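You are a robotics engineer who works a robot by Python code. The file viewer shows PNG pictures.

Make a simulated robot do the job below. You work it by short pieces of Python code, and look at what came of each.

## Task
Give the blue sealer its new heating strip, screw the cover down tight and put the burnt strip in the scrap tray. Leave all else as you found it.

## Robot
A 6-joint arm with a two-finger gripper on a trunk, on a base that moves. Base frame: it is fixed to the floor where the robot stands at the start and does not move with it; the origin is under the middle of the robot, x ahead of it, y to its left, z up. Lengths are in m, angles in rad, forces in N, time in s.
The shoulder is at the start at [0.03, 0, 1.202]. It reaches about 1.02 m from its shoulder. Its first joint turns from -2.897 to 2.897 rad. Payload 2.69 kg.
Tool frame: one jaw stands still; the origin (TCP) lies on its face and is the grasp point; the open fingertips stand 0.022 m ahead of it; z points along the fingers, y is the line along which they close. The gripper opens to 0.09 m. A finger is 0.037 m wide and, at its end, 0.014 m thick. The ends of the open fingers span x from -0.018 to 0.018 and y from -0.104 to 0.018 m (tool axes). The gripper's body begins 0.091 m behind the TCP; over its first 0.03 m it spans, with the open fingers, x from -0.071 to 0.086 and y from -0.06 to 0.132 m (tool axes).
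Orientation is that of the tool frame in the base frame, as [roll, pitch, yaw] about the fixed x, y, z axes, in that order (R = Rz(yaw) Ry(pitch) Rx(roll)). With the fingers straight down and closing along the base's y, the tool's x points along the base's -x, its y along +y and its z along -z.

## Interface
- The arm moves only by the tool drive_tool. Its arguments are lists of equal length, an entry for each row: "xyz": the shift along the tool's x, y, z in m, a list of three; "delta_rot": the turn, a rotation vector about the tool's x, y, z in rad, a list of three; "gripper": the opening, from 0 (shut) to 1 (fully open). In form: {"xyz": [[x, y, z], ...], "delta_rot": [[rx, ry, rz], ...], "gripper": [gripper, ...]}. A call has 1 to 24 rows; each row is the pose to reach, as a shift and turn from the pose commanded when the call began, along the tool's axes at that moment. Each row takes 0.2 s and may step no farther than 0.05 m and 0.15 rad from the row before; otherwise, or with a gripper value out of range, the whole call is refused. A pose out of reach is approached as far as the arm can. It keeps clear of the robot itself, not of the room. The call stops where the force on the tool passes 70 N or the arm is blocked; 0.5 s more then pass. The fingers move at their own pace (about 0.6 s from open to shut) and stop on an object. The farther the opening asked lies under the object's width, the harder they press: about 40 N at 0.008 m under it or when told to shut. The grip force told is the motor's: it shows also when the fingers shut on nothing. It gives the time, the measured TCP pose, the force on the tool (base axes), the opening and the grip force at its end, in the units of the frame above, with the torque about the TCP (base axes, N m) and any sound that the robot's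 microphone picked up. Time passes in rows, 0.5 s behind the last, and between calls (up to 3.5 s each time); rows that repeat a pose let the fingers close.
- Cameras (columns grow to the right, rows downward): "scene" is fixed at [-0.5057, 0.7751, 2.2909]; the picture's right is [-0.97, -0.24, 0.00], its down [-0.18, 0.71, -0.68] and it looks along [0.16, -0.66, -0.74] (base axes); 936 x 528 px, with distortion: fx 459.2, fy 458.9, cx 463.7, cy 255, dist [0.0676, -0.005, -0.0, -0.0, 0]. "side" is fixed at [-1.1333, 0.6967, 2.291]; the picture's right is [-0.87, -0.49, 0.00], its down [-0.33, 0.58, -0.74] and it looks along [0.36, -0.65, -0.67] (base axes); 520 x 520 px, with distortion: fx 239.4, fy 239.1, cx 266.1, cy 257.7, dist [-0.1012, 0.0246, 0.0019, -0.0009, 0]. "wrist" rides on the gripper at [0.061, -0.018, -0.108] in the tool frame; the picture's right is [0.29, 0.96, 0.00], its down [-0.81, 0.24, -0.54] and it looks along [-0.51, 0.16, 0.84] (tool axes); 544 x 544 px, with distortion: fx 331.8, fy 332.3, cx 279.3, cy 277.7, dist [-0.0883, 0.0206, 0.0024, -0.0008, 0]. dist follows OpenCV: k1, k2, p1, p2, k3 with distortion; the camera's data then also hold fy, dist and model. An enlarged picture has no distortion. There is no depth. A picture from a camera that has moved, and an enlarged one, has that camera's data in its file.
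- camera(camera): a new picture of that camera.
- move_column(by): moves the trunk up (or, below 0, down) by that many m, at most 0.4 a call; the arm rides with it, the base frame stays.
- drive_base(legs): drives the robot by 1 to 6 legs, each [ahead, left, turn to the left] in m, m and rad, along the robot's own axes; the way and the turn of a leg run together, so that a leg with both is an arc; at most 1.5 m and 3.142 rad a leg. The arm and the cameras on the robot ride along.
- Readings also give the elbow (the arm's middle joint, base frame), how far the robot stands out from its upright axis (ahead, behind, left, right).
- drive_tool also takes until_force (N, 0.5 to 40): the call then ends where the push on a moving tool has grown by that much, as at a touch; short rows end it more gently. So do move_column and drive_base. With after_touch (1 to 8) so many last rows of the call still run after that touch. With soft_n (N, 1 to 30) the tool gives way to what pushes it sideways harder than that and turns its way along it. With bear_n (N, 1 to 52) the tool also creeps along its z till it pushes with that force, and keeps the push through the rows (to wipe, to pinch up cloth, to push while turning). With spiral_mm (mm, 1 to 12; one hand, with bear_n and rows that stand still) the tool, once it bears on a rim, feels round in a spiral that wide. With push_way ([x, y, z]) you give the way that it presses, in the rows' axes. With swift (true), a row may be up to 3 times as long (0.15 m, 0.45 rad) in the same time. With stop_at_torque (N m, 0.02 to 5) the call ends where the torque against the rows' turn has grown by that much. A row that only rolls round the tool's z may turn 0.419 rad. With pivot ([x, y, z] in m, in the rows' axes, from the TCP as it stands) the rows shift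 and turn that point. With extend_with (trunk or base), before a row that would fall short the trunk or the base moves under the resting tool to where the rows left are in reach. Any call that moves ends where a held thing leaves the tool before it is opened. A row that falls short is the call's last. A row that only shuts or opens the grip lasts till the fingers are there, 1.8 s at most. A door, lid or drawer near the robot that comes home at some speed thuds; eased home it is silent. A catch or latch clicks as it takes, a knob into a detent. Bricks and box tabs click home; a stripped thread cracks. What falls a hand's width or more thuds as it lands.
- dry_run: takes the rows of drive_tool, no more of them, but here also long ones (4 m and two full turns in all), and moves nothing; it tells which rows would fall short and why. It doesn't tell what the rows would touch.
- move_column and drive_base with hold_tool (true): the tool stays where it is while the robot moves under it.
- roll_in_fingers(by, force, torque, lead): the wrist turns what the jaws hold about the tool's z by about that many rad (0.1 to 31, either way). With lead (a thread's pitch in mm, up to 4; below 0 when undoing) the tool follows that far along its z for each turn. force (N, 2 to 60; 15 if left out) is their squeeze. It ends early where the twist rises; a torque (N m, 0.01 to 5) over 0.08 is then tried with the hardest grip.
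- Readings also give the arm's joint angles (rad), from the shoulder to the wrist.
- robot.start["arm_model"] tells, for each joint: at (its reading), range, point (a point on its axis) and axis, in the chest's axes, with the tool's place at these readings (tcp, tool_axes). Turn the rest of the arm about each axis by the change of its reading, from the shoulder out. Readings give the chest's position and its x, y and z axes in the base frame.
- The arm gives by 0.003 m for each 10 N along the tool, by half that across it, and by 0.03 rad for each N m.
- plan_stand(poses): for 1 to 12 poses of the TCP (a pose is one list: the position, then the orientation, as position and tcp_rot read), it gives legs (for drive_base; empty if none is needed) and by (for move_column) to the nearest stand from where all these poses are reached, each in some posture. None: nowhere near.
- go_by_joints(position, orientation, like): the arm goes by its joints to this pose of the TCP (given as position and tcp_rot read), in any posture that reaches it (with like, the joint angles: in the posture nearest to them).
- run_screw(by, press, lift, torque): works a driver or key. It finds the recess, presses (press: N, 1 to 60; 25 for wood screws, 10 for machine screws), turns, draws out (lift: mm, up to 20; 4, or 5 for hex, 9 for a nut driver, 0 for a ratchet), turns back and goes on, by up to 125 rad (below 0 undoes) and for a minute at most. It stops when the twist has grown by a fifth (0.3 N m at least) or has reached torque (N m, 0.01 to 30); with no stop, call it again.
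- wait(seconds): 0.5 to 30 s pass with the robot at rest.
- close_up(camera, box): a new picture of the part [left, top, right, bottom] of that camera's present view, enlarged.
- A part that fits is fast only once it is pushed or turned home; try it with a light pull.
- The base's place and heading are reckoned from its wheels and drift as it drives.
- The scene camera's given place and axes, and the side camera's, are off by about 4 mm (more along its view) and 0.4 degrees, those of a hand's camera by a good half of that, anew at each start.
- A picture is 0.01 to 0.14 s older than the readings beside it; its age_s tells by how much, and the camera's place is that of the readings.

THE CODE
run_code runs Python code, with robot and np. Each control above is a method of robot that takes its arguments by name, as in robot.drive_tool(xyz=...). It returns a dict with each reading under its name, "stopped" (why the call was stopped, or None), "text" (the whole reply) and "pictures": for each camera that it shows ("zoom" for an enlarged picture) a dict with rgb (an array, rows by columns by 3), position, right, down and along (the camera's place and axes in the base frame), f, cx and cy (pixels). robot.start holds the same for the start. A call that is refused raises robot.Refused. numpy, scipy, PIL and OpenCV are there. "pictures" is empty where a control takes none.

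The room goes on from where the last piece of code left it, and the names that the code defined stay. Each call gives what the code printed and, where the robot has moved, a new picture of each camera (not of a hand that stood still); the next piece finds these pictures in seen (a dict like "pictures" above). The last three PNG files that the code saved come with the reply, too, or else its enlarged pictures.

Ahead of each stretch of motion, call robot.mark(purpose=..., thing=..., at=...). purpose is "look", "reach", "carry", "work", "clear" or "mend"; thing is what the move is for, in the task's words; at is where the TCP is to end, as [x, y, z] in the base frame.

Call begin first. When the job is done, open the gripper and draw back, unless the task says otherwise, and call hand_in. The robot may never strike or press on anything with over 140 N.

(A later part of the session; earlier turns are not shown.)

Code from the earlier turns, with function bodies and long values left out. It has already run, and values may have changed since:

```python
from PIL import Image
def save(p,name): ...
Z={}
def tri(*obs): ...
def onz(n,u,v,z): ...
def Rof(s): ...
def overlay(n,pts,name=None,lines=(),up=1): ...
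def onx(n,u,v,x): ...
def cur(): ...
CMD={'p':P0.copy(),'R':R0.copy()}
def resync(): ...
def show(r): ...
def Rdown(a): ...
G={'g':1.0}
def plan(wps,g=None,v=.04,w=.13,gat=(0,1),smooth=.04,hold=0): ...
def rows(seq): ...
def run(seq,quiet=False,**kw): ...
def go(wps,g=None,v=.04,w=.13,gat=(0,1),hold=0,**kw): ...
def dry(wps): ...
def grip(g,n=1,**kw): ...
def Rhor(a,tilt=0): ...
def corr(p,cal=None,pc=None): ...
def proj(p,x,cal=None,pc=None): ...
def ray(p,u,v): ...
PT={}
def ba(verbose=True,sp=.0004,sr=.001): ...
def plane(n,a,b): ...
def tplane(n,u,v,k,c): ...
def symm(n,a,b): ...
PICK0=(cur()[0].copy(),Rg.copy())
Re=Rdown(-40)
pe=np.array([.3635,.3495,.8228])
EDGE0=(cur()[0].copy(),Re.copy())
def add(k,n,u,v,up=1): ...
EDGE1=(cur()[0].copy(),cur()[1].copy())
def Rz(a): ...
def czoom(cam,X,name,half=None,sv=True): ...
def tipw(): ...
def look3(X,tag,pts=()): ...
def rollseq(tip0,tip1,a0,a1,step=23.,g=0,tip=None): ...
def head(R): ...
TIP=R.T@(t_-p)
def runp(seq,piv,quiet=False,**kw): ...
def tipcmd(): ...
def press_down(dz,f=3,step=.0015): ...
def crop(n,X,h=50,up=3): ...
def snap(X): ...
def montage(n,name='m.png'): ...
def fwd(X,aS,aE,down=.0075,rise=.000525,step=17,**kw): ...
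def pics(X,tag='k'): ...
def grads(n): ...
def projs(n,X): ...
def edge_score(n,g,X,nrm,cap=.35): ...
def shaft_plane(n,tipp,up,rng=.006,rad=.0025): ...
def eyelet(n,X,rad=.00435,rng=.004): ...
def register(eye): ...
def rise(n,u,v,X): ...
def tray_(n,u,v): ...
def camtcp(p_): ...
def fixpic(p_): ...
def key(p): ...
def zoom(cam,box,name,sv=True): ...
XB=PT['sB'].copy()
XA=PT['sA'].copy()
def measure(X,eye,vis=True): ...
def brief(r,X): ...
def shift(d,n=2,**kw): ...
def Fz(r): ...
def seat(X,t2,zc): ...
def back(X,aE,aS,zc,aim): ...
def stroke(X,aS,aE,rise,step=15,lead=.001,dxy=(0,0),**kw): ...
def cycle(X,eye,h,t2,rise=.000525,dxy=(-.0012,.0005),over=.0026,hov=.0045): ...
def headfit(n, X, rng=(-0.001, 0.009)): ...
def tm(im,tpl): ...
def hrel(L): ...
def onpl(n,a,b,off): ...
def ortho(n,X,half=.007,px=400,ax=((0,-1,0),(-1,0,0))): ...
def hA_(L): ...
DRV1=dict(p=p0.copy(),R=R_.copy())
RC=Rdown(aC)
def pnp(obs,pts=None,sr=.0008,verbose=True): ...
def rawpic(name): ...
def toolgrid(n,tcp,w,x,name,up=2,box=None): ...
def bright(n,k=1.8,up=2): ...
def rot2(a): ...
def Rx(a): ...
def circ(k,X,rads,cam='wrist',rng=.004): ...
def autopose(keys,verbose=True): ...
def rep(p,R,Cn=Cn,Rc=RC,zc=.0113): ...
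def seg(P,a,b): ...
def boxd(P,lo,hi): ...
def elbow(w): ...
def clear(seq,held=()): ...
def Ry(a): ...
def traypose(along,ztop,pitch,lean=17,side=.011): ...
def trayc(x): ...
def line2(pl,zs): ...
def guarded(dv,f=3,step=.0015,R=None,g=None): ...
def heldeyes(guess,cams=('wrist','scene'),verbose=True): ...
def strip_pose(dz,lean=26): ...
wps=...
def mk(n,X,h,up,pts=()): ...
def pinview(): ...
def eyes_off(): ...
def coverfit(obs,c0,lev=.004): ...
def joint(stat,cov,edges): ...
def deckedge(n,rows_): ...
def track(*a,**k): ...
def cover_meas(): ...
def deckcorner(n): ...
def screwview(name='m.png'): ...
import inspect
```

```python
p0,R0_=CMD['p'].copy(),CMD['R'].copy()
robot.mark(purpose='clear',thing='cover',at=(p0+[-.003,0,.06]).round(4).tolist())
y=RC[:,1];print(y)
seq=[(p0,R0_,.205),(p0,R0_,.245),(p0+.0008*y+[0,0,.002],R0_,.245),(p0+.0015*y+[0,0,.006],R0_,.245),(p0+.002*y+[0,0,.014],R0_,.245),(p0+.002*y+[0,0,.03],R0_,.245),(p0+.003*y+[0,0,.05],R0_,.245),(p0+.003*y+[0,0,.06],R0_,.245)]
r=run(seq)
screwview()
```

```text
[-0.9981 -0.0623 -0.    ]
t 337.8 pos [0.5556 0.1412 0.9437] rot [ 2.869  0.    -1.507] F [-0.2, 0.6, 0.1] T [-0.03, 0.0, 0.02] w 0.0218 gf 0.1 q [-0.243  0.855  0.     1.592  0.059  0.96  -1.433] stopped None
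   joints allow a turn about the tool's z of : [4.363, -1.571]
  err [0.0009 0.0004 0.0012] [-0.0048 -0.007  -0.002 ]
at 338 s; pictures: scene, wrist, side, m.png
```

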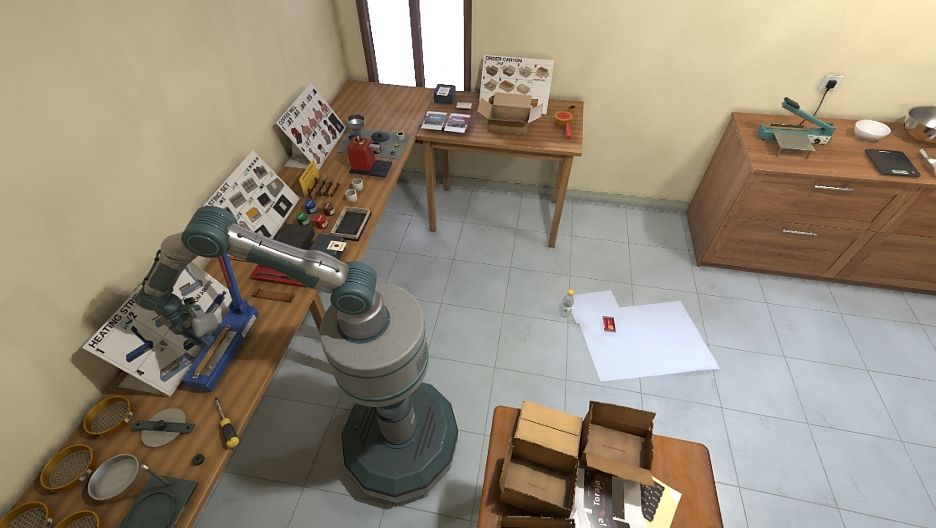

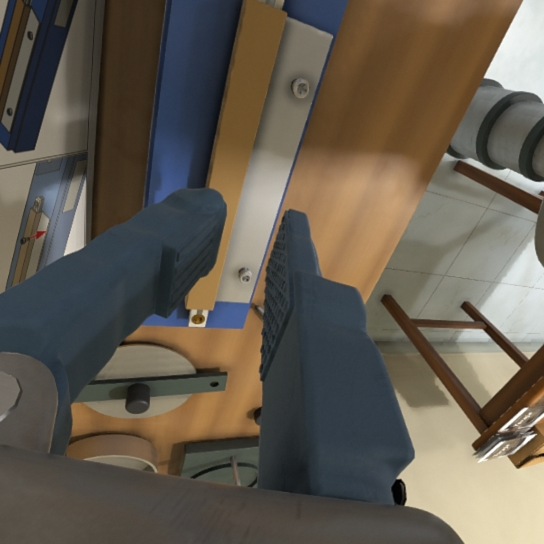

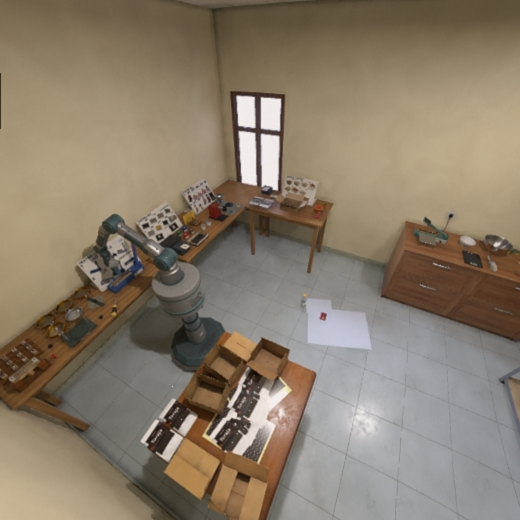

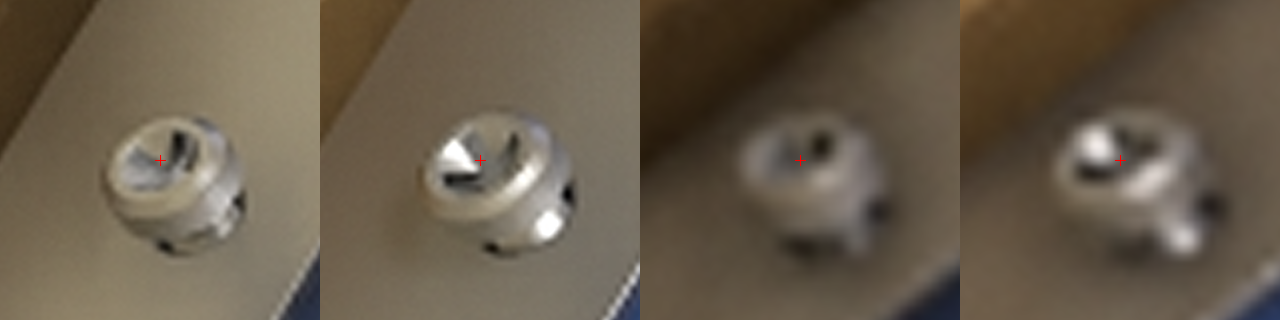

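```python
h4=np.array([0,0,.004])
for e in ('pA','pB'):
    czoom('scene',PT[e],'n'+e,sv=False);print(e,eyelet('n'+e,PT[e]),eyelet('n'+e,PT[e],.00475))
czoom('wrist',XA+h4,'wa',sv=False);czoom('wrist',(XB+h4+PT['pB'])/2,'wb',half=48,sv=False)
print('wrist pB',eyelet('wb',PT['pB'],.00475))
Image.fromarray(np.vstack([np.hstack([ortho('ca',XA+h4),ortho('wa',XA+h4)]),np.hstack([ortho('cb',XB+h4),ortho('wb',XB+h4)])])).save('o.png')
Dm=np.array([.41,.33,.815])
czoom('scene',Dm,'dr',half=40,sv=False);czoom('side',Dm,'drd',half=22,sv=False)
pts=[DRV1['p']+DRV1['R']@np.array(q) for q in [(0,0,0),(0,-.032,0),(0,-.016,0),(0,-.016,-.03),(0,-.016,.1627)]]+[np.array((0.488,0.27,0.808))]
overlay('dr',pts);overlay('drd',pts)
print([k for k in Z])
```

```text
pA (array([-0.0007,  0.0002,  0.    ]), np.float64(0.8818615546564034)) (array([-0.0008,  0.0002,  0.    ]), np.float64(0.9624010733027539))
pB (array([-0.0002,  0.0001,  0.    ]), np.float64(0.9432623357972308)) (array([-0.0003,  0.0001,  0.    ]), np.float64(0.9911334699334766))
wrist pB (array([-0.0002,  0.001 ,  0.    ]), np.float64(0.9866605158404967))
['s1', 's2', 's3', 's4', 'w1', 'd1', 's5', 'd2', 'd3', 'g1', 'g2', 'g3', 'g4', 'g5', 'b', 'v1', 'v1a', 'v1b', 'v1c', 'v1d', 'h1', 'h2', 'v2', 'v2a', 'v2b', 'v2c', 's6', 'h3', 'h4', 'v3', 'v4', 'v5', 'h5', 'h6', 'v6', 'v7', 'h7', 'h8', 'v7a', 'v7b', 'v7c', 'v7d', 'v8', 'v9', 'h9', 'v9a', 't1wr', 't1sc', 't1si', 't1a', 't1b', 't1c', 't2wr', 't2sc', 't2si', 't2a', 't2b', 't2c', 't3wr', 't3sc', 't3si', 't4wr', 't4sc', 't4si', 't5wr', 't5sc', 't5si', 'ks', 'kw', 'u1w', 'u1s', 'u1d', 'ke', 'kd', 'u1e', 'kb', 'n1', 'dr1', 'v10', 'v10a', 'v10b', 'v10c', 'v11', 'c0', 'c1', 'c2', 'c3', 'cg0', 'cg1', 'cg2', 'f1', 'f2', 'f3', 'f4', 'f5', 'cg3', 'cg4', 'cL1', 'cL2', 'cL3', 'cL4', 'y1', 'y2',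 'k0', 'k1', 'k2', 'k3', 'k4', 'b0', 'b1', 'b2', 'zoAwr', 'zoBwr', 'zpBwr', 'b3', 'b1b', 'k5', 'zeNwr', 'zeFwr', 'zhNwr', 'zhNsc', 'zhFwr', 'zhFsc', 'pinAs', 'pinBs', 'pinsd', 'q1', 'q2', 'qpA', 'qpB', 'ca', 'cb', 'cd', 'npA', 'npB', 'wa', 'wb', 'dr', 'drd']
at 338 s; pictures: o.png, dr_o.png, drd_o.png
```

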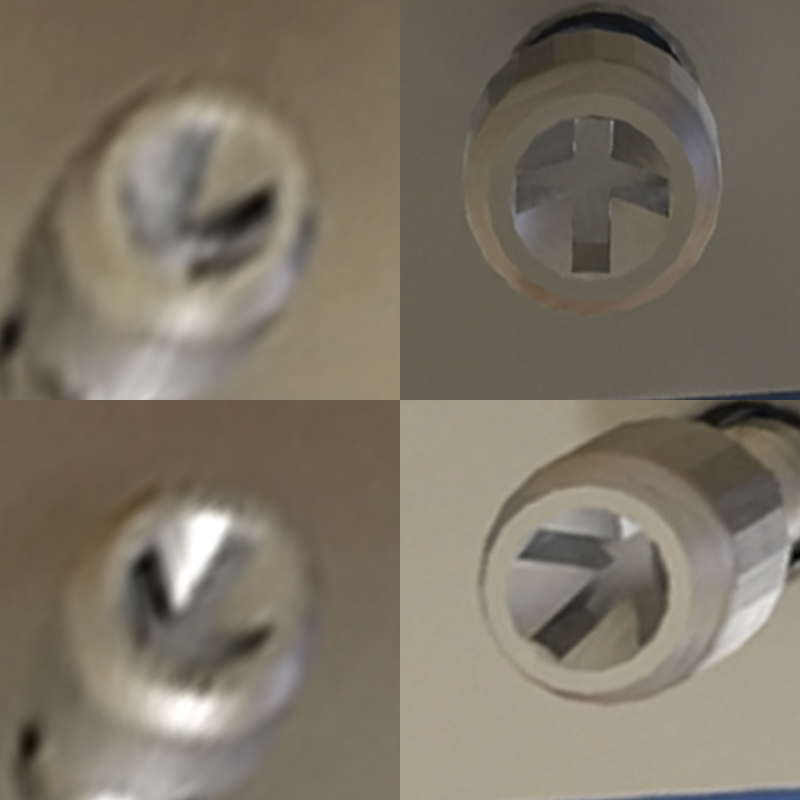

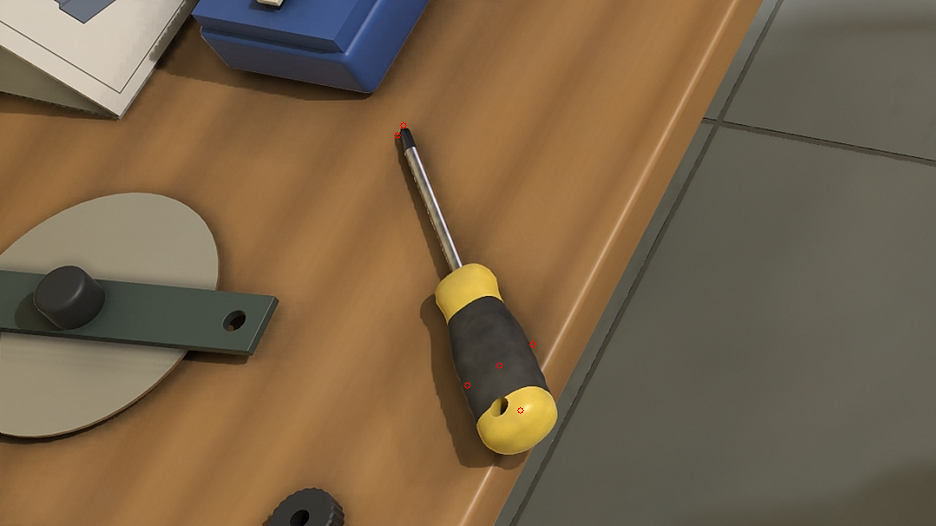

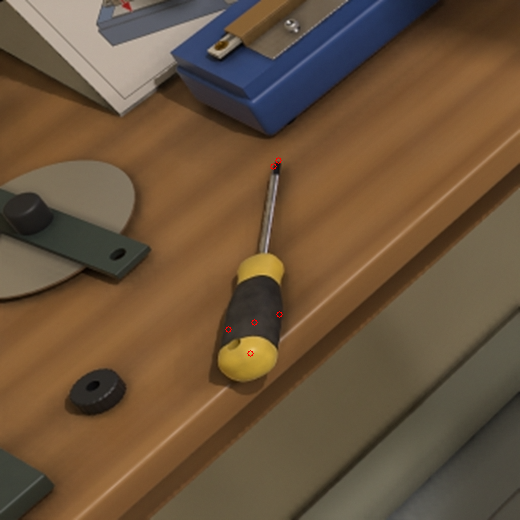

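```python
PT['pA']=PT['pA']+[-.0008,.0002,0];PT['pB']=PT['pB']+[-.0003,.0001,0]
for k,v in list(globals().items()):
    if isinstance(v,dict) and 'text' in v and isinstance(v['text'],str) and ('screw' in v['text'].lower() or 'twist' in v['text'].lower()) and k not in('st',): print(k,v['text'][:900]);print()
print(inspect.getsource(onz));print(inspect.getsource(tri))
print('tip',onz('dr',(403,128),.8075),'collar',onz('dr',(458,268),.8125))
# handle silhouettes
for a,b in [((447,321),(500,298)),((456,371),(531,346)),((476,422),(549,393))]:
    print(onz('dr',(np.array(a)+b)/2,.8170))
Re=Rhor(-38.5,3.4);pe=np.array([.3504,.3582,.8197])
hov=pe+.0045*Re[:,1]+[0,0,.03]-.008*Re[:,2]
wps=[((.47,.22,.975),Rhor(-60,78)),((.365,.335,.925),Rhor(-40,33)),(hov,Rhor(-38.5,6))]
dry(wps);clear(plan(wps))
```

```text
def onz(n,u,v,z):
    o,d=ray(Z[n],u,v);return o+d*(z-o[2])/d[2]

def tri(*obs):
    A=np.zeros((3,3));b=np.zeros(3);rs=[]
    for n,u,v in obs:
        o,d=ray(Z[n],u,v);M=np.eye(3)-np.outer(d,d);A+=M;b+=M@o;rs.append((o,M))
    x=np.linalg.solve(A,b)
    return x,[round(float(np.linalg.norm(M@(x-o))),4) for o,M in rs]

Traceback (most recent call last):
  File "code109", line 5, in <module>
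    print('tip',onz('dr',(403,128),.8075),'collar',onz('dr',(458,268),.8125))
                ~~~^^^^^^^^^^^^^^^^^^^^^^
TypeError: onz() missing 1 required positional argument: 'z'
at 338 s; pictures: none, as the robot has not moved
```

```python
print('tip',onz('dr',403,128,.8075),'collar',onz('dr',458,268,.8125))
print(tri(('dr',403,128),('drd',277,161)))
Re=Rhor(-38.5,3.4);pe=np.array([.3504,.3582,.8197])
for a,b in [((447,321),(500,298)),((456,371),(531,346)),((476,422),(549,393))]:
    q=onz('dr',*((np.array(a)+b)/2),.8170);print(q,Re.T@(q-pe))
print(Re.T@(onz('dr',403,128,.8075)-pe))
hov=pe+.0045*Re[:,1]+[0,0,.03]-.008*Re[:,2]
wps=[((.47,.22,.975),Rhor(-60,78)),((.365,.335,.925),Rhor(-40,33)),(hov,Rhor(-38.5,6))]
dry(wps);clear(plan(wps))
```

```text
tip [0.4872 0.2713 0.8075] collar [0.4132 0.3319 0.8125]
(array([0.4853, 0.272 , 0.8106]), [0.0004, 0.0004])
[0.3907 0.35   0.817 ] [-0.0005 -0.0187  0.0367]
[0.3672 0.3692 0.817 ] [-0.0023 -0.0191  0.0064]
[0.3446 0.3881 0.817 ] [-0.0041 -0.0198 -0.0229]
[-0.0026 -0.0172  0.1616]
every row is in reach
{'lever': (0.123, 0, 12), 'hinge': (0.163, 0, 12), 'sealer': (0.094, 0, 14), 'grey': (0.476, 0, 12), 'black': (0.445, 0, 12), 'cover': (0.351, 0, 12), 'card': (0.109, 0, 11), 'card2': (0.942, 0, 10)}
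at 338 s; pictures: scene, wrist, side
```

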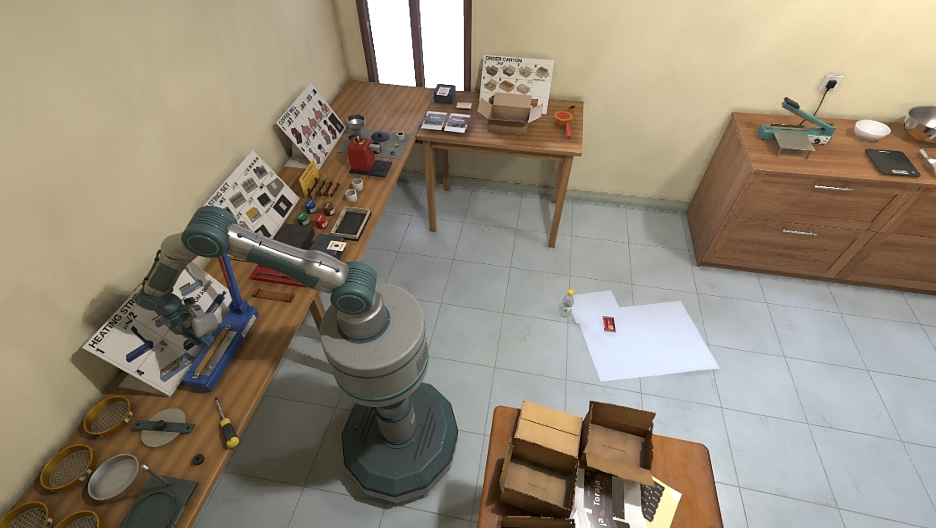

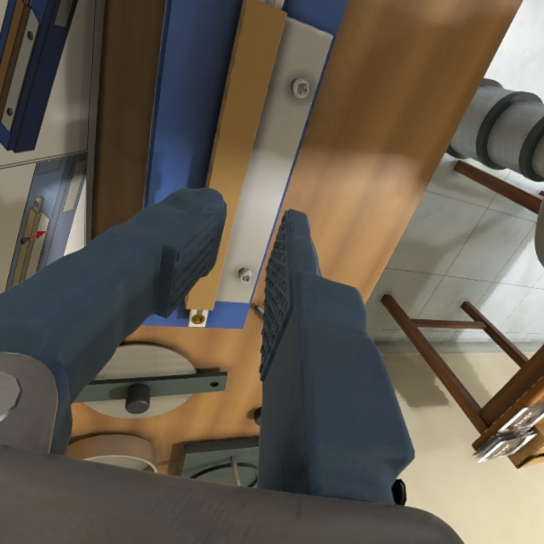

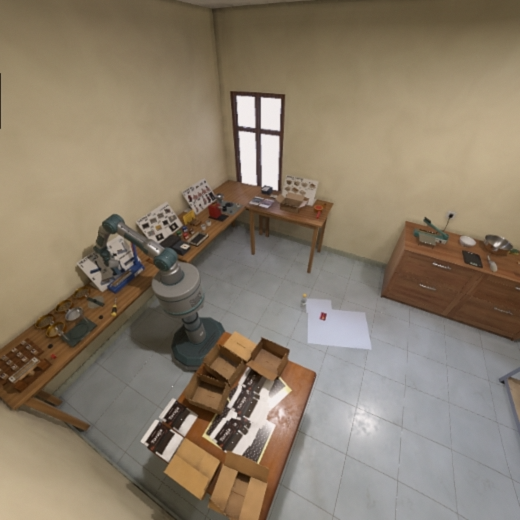

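```python
Re=Rhor(-39.2,3.4);pe=np.array([.3504,.3582,.8197])-.002*Re[:,1]
hov=pe+.0045*Re[:,1]+[0,0,.03]-.006*Re[:,2]
robot.mark(purpose='reach',thing='screwdriver',at=pe.round(4).tolist())
wps=[((.47,.22,.965),Rhor(-60,78)),((.365,.335,.925),Rhor(-40,33)),(hov,Rhor(-39.2,5))]
r=go(wps,g=.49,gat=(.2,1))
p,R=cur()
pts=[pe+Re@np.array(q) for q in [(-.002,-.017,0),(-.002,-.017,.068),(-.003,-.017,.1616)]]
czoom('wrist',pts[1],'drw',half=110,sv=False);overlay('drw',pts)
czoom('scene',Dm,'dr2',half=40,sv=False);overlay('dr2',[p+R@np.array(q) for q in [(0,0,.022),(0,-.044,.012)]])
```

```text
t 341.6 pos [0.3454 0.3609 0.8467] rot [-3.081 -1.491 -0.746] F [-0.1, -0.1, -0.3] T [0.0, -0.07, -0.02] w 0.044 gf 0.0 q [-1.318  1.414  0.     1.517 -1.131  1.58  -0.183] stopped None
   joints allow a turn about the tool's z of : [3.142, -2.793]
  err [ 0.0012  0.0009 -0.0034] [-0.0011 -0.009  -0.0014]
at 342 s; pictures: scene, wrist, side, drw_o.png, dr2_o.png
```

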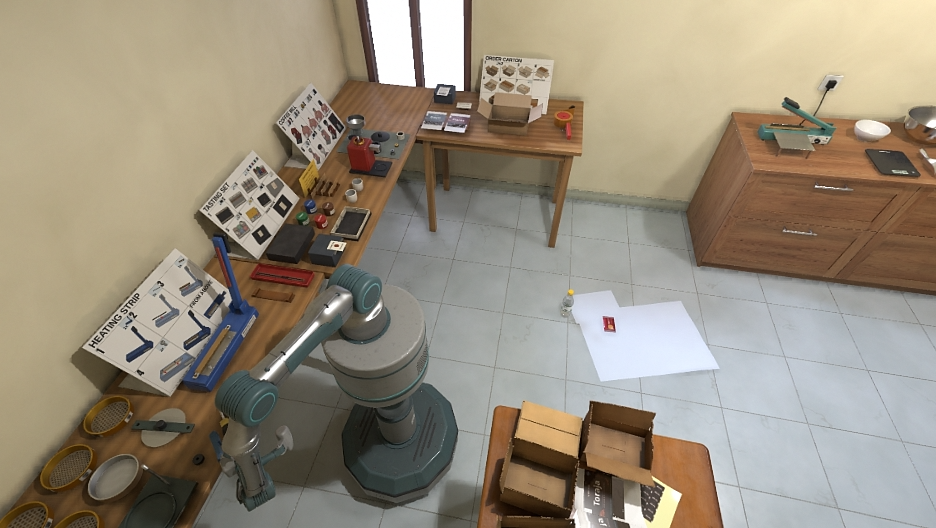

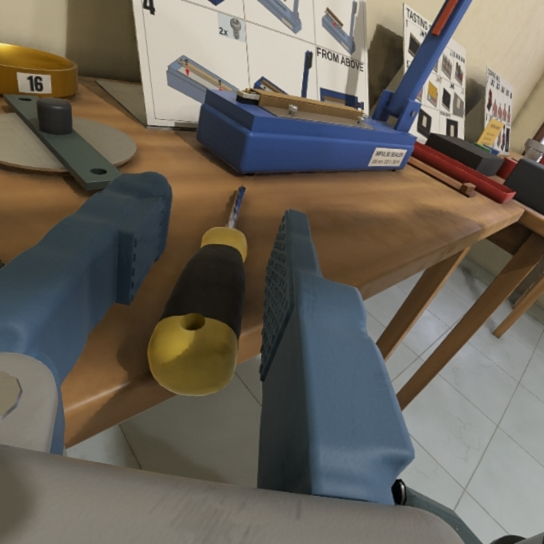

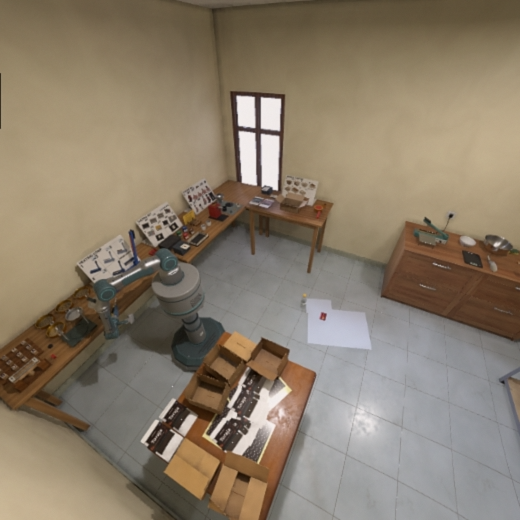

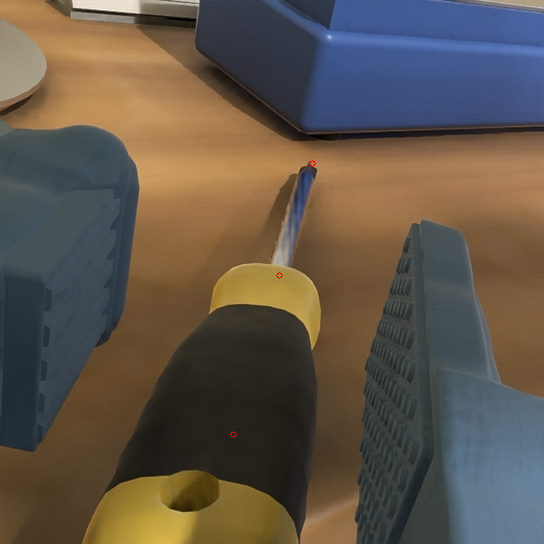

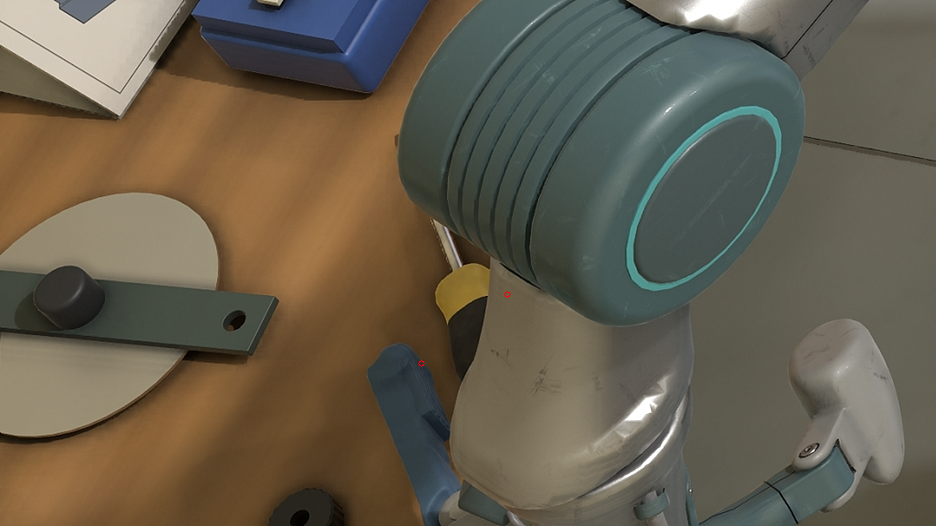

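```python
p,R=cur();Rc=Rhor(-39.1,3.8)
tgt=pe+.002*Re[:,1]+[0,0,.0005]
d=tgt-p;p0=CMD['p'].copy()
seq=[(p0+d*s,Rc,.49) for s in (.25,.6,.85,1)]
r=run(seq);p,R=cur();print(Re.T@(p-pe),R)
czoom('wrist',pts[1],'drw',half=110,sv=False);overlay('drw',pts)
```

```text
t 342.9 pos [0.3508 0.3578 0.821 ] rot [ 3.105 -1.509 -0.647] F [0.3, -0.9, -0.2] T [-0.01, -0.01, 0.05] w 0.044 gf 0.2 q [-1.309  1.485  0.     1.45  -1.143  1.593 -0.185] stopped None
   joints allow a turn about the tool's z of : [3.142, -2.793]
  err [ 0.0016  0.0005 -0.0026] [-0.0046 -0.0021 -0.0011]
[0.0013 0.0021 0.0005] [[ 0.0493 -0.6315  0.7738]
 [-0.0372 -0.7754 -0.6304]
 [ 0.9981  0.0023 -0.0617]]
at 343 s; pictures: scene, wrist, side, drw_o.png
```

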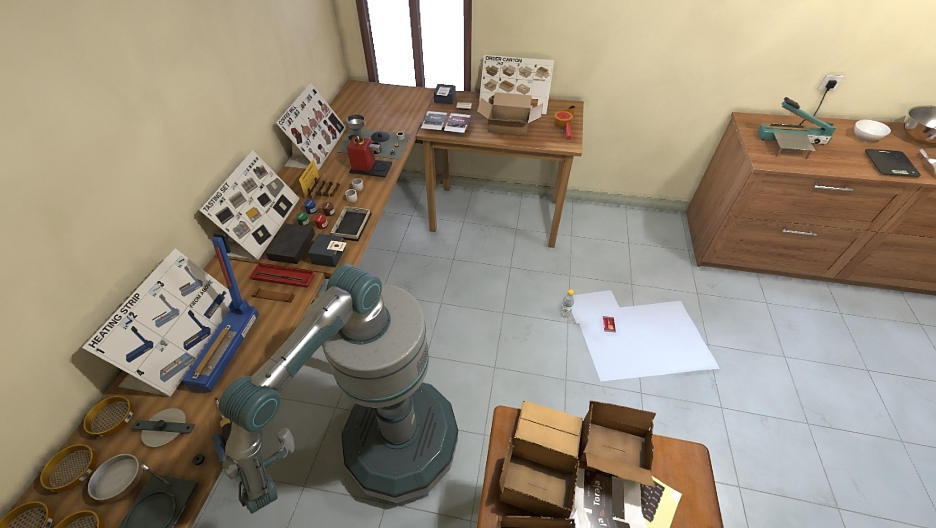

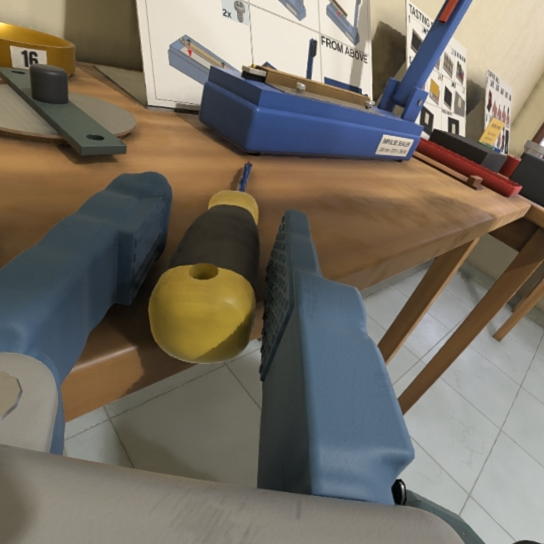

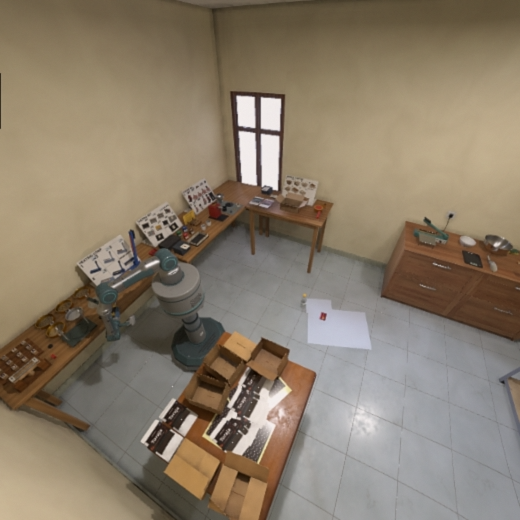

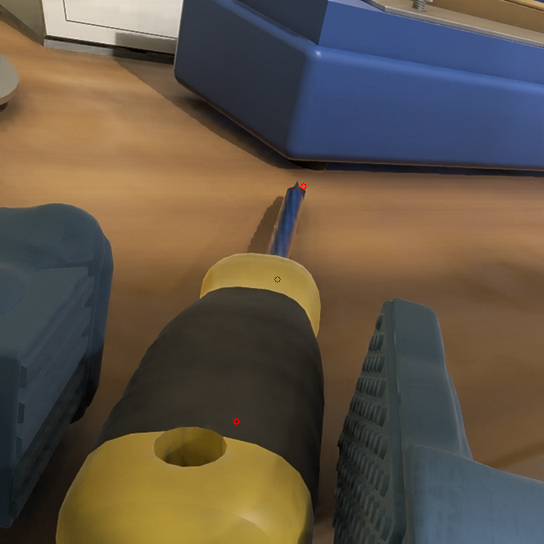

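```python
p0=CMD['p'].copy();Rc=CMD['R'].copy();d=-.0034*Re[:,1]+[0,0,-.001]
r=run([(p0+d*.6,Rc,.45),(p0+d,Rc,.41),(p0+d,Rc,0),(p0+d,Rc,0)])
EDGE2=cur();EDGE2c=(CMD['p'].copy(),CMD['R'].copy())
TIP[:]=(-.003,-.017,.1622)
aS,aE=312.,42.
Rt=Rdown(aS);pt=XB+[0,0,.004+.014]-Rt@TIP
if .029<r['gripper_width']<.034 and not r['stopped']:
    robot.mark(purpose='carry',thing='screwdriver',at=pt.round(4).tolist())
    p0=CMD['p'].copy()
    wps=[(p0+[0,0,.04],Rhor(-39,5)),((.375,.335,.975),Rhor(-39,32)),((.47,.25,1.06),Rhor(-44,72)),(pt+[-.008,.006,.02],Rt),(pt,Rt)]
    seq=plan(wps);T=np.array([p+R@TIP for p,R,g in seq]);print(T.round(3));clear(seq,[(TIP,.003)])
else: print('check')
```

```text
t 344.2 pos [0.3521 0.3604 0.8212] rot [-3.072 -1.514 -0.752] F [1.6, -0.6, 1.9] T [0.01, -0.04, -0.04] w 0.0321 gf 39.7 q [-1.307  1.494  0.     1.431 -1.147  1.604 -0.19 ] stopped None
   mean force : [0.68, 0.3, 2.43]
   joints allow a turn about the tool's z of : [3.142, -2.793]
  err [ 0.0008  0.0004 -0.0014] [-0.003  -0.01   -0.0001]
[[0.488 0.271 0.828]
 [0.49  0.269 0.849]
 [0.492 0.266 0.859]
 [0.493 0.264 0.87 ]
 [0.493 0.262 0.88 ]
 [0.496 0.257 0.885]
 [0.501 0.25  0.886]
 [0.506 0.243 0.887]
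 [0.51  0.238 0.89 ]
 [0.513 0.234 0.895]
 [0.515 0.229 0.901]
 [0.518 0.222 0.902]
 [0.521 0.214 0.901]
 [0.524 0.208 0.897]
 [0.532 0.2   0.883]]
{'lever': (0.202, 14, 12), 'hinge': (0.222, 14, 17), 'sealer': (0.016, 2, 17), 'grey': (0.526, 14, 4), 'black': (0.523, 14, 4), 'cover': (0.387, 14, 17), 'card': (0.133, 14, 17), 'card2': (0.942, 0, 10)}
at 344 s; pictures: scene, wrist, side
```

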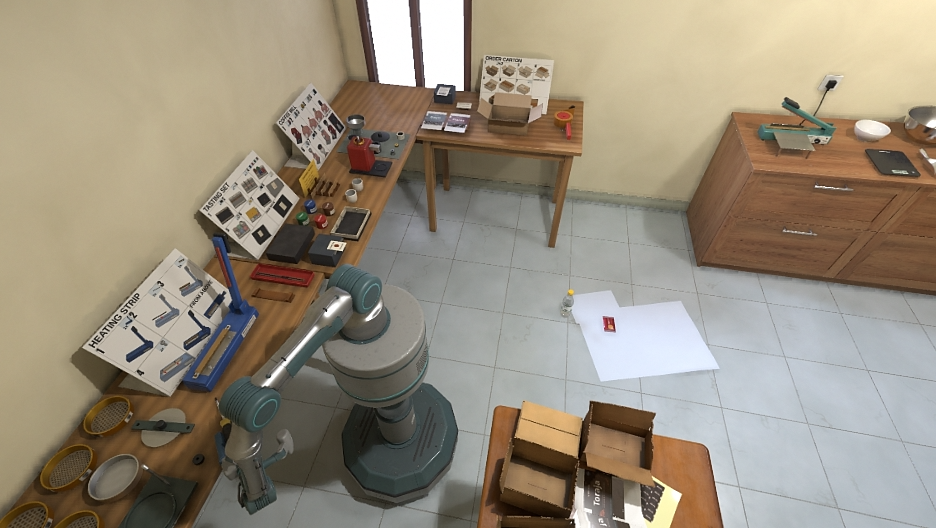

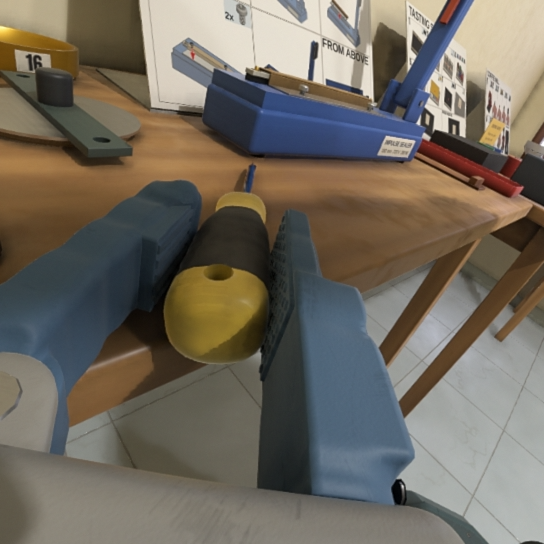

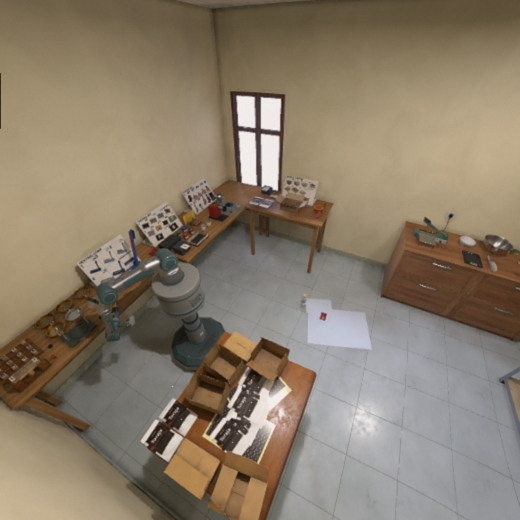

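```python
robot.mark(purpose='carry',thing='screwdriver',at=pt.round(4).tolist())
seq=seq[:-1]+[(seq[-2][0]*.3+seq[-1][0]*.7,Rt,0),seq[-1]]
r=run(seq)
t2,TT=measure(XB,'pB')
Image.fromarray(np.hstack([mk('ks',t2-[0,0,.004],50,5,[t2,XB+h4]),mk('kw',t2-[0,0,.004],125,2,[t2,XB+h4]),mk('kd',t2-[0,0,.004],50,5,[t2,XB+h4])])).save('m.png')
```

```text
t 347.8 pos [0.521  0.1885 1.0444] rot [-3.139 -0.008 -0.84 ] F [1.0, -0.5, -1.0] T [-0.04, 0.02, -0.03] w 0.0321 gf 40.2 q [-0.368  0.525  0.     1.871 -0.012  0.738 -1.923] stopped None
   joints allow a turn about the tool's z of : [4.887, -1.047]
  err [-0.0004  0.0018 -0.0004] [-0.0042 -0.0073 -0.0022]
   sc [0.99 0.51 0.84 0.76] res [0.  0.1 0.2] tip-screw [-2.   1.6 17.7] TIP [ -6.1 -16.1 162.2]
at 348 s; pictures: scene, wrist, side, m.png
```

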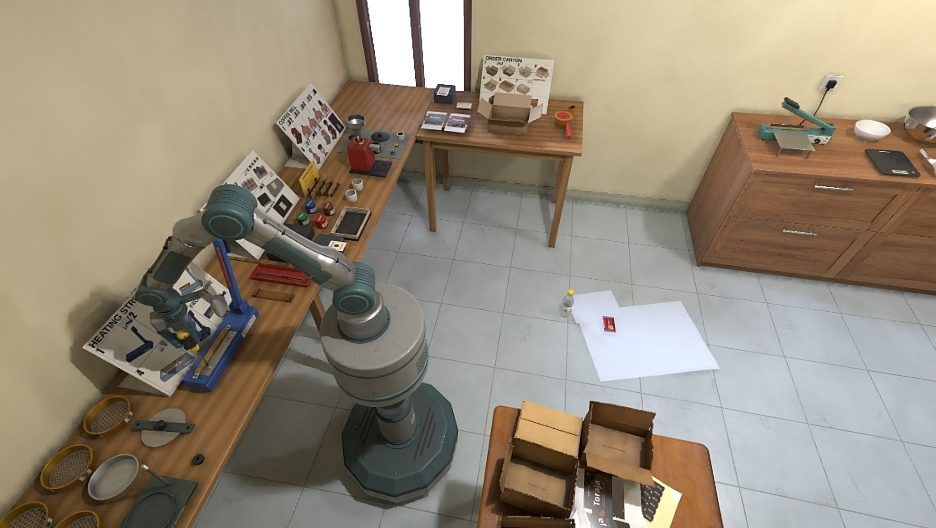

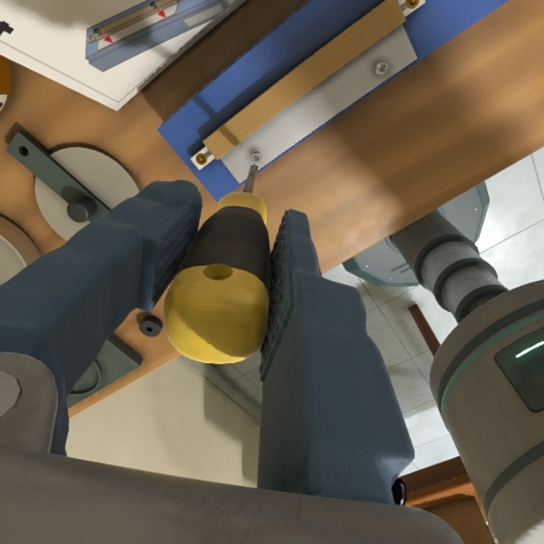

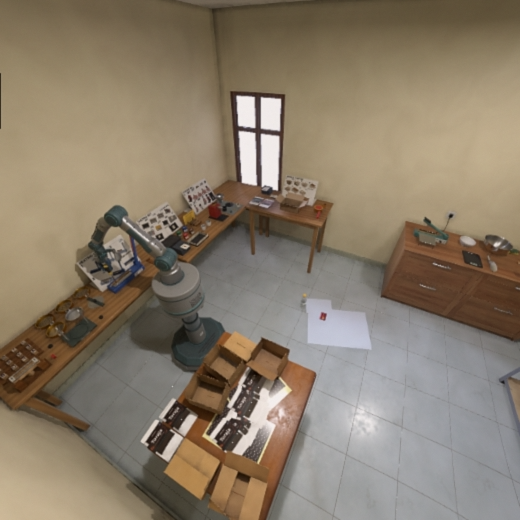

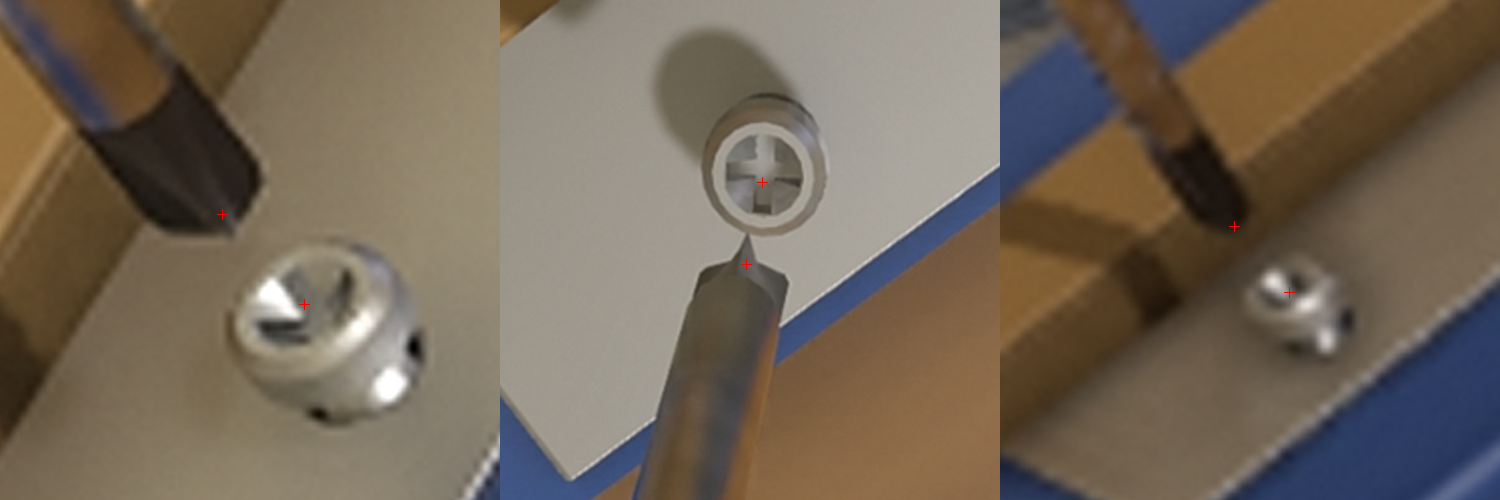

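```python
TIP[:2]=TT[:2];TIP[2]=.1616
X=XB;robot.mark(purpose='work',thing='cover screw (outer)',at=(XB-[0,0,.0027]-Rt@TIP).round(4).tolist())
d=np.r_[(X-t2)[:2],-.0118];p0=CMD['p'].copy()
r=run([(p0+d*[a,a,b],Rt,0) for a,b in ((.6,.3),(1,.75),(1,1))],quiet=True);brief(r,X)
t2,TT=measure(XB,'pB')
def view3(t2,Xh,name='m.png'):
    Image.fromarray(np.hstack([mk('ks',Xh+[0,0,.002],50,5,[t2,Xh]),mk('kw',Xh+[0,0,.002],83,3,[t2,Xh])[[0]+list(range(498))+[497]],mk('kd',Xh+[0,0,.002],25,10,[t2,Xh])])).save(name)
view3(t2,XB+h4)
```

```text
348.8 F [0.8, 0.1, -0.6] T [0.0, 0.0, -0.03] tip [-0.8 -0.1  5.4] cmd [-0.8  0.1  6.8]  
   sc [0.99 0.81 0.77 0.75] res [0.  0.  0.2] tip-screw [-1.1  1.   5.8] TIP [ -7.3 -15.9 161.6]
at 349 s; pictures: scene, wrist, side, m.png
```

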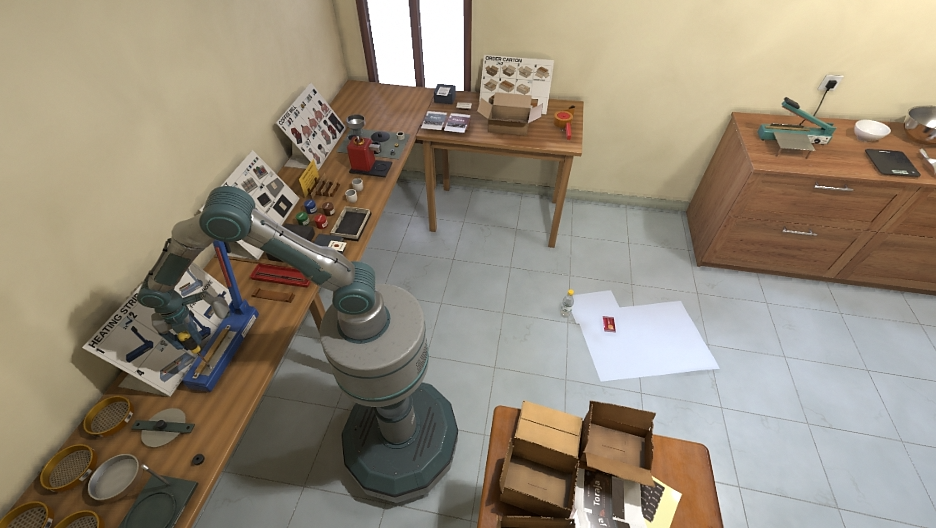

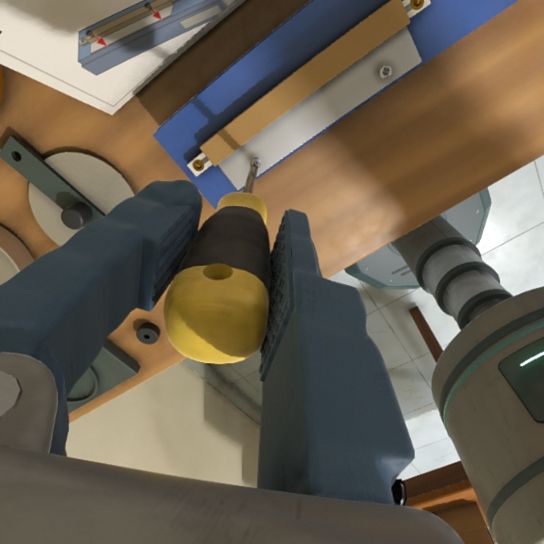

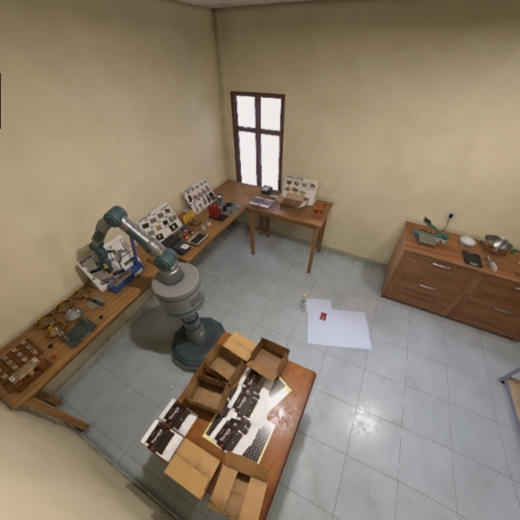

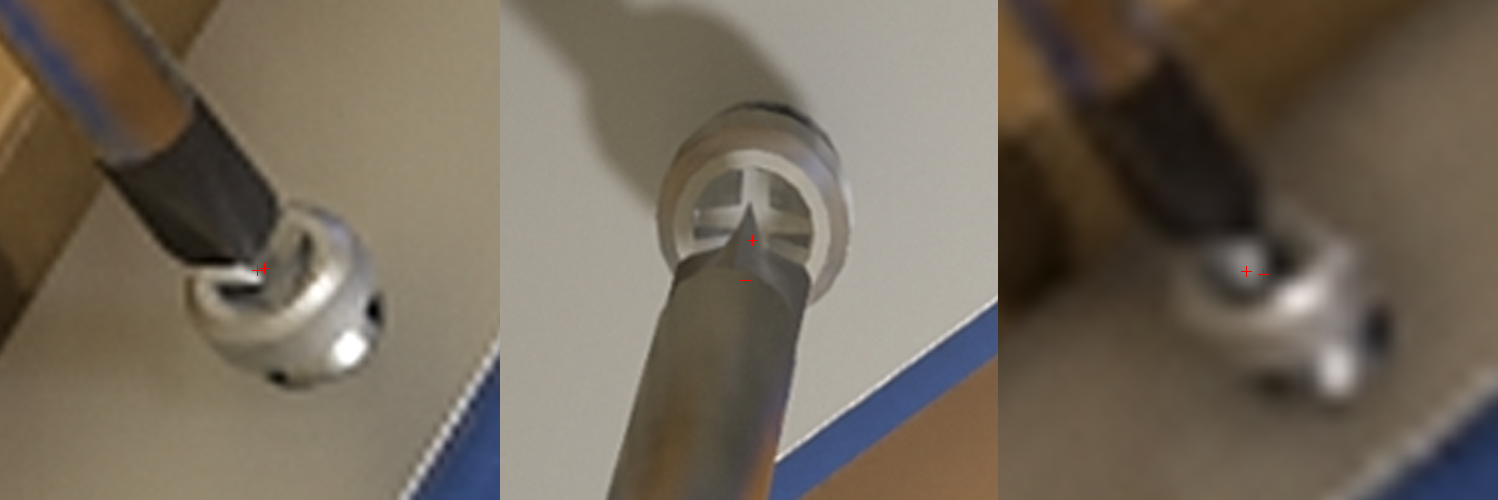

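```python
TIP[:2]=(-.007,-.016)
r=guarded([.0011,-.0010,-.007],f=3,step=.0009)
t2,TT=measure(XB,'pB');brief(r,X);view3(t2,XB+h4)
```

```text
350.7 [0.5232, 0.1852, 1.0288] F [0.5, -0.1, 0.0] T [0.1, 0.0, 0.02] w 0.0321 stopped in row 7: the force on the tool  {}
   sc [0.99 0.83 0.75 0.72] res [-0.  -0.1  0.6] tip-screw [ 0.9 -0.9  3. ] TIP [ -6.  -16.  161.6]
350.7 F [0.5, -0.1, 0.0] T [0.1, 0.0, 0.02] tip [-0.3  0.2  2.6] cmd [-0.4 -0.3  4. ] stopped in row 7: the force on the tool changed by
at 351 s; pictures: scene, wrist, side, m.png
```

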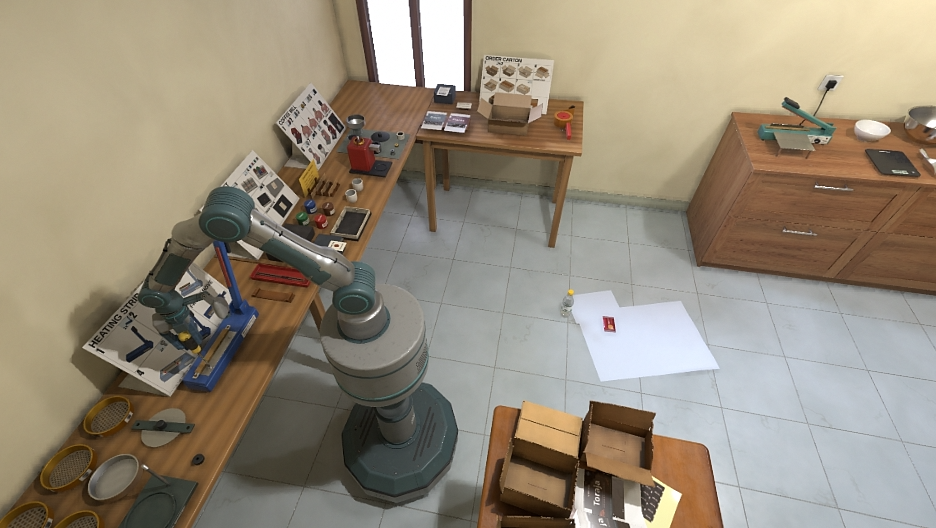

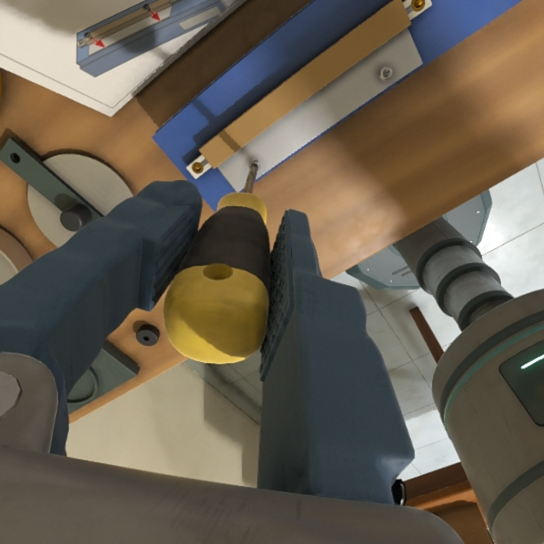

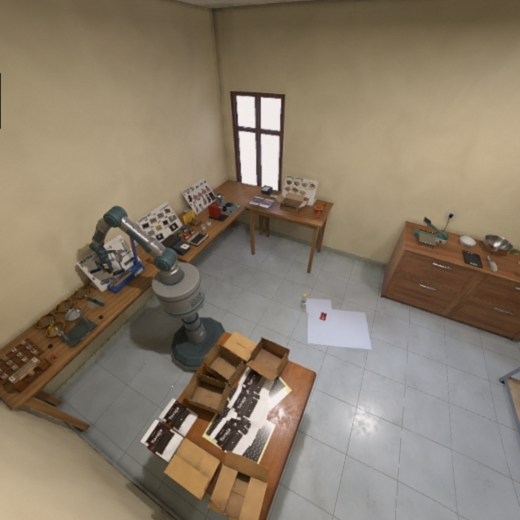

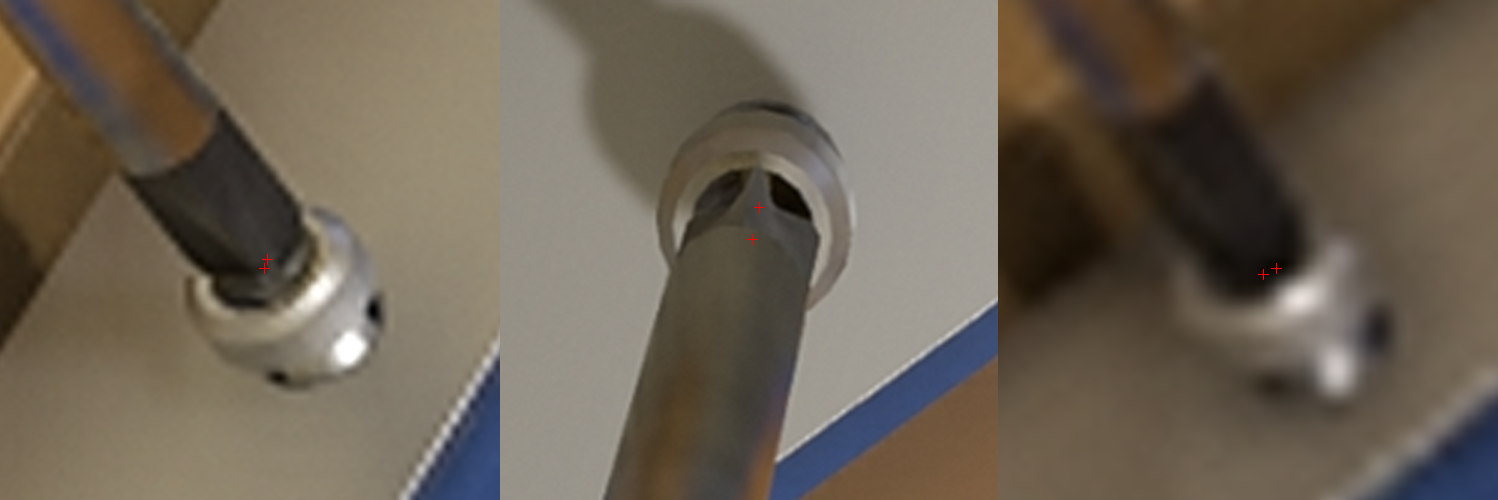

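```python
TIP[:2]=(-.0064,-.016)
r=guarded([-.0007,.0006,-.006],f=4,step=.0008)
t2,TT=measure(XB,'pB');brief(r,X);view3(t2,XB+h4)
```

```text
352.1 [0.5237, 0.1863, 1.0283] F [-0.1, 0.1, 0.6] T [0.04, -0.07, 0.0] w 0.0321 stopped in row 5: the force on the tool  {}
   sc [0.99 0.84 0.76 0.69] res [ 0.  -0.   0.1] tip-screw [-0.   0.1  2.4] TIP [ -6.8 -16.  161.6]
352.1 F [-0.1, 0.1, 0.6] T [0.04, -0.07, 0.0] tip [0.7 0.5 2.1] cmd [-0.7 -0.2  3.3] stopped in row 5: the force on the tool changed by
at 352 s; pictures: scene, wrist, side, m.png
```

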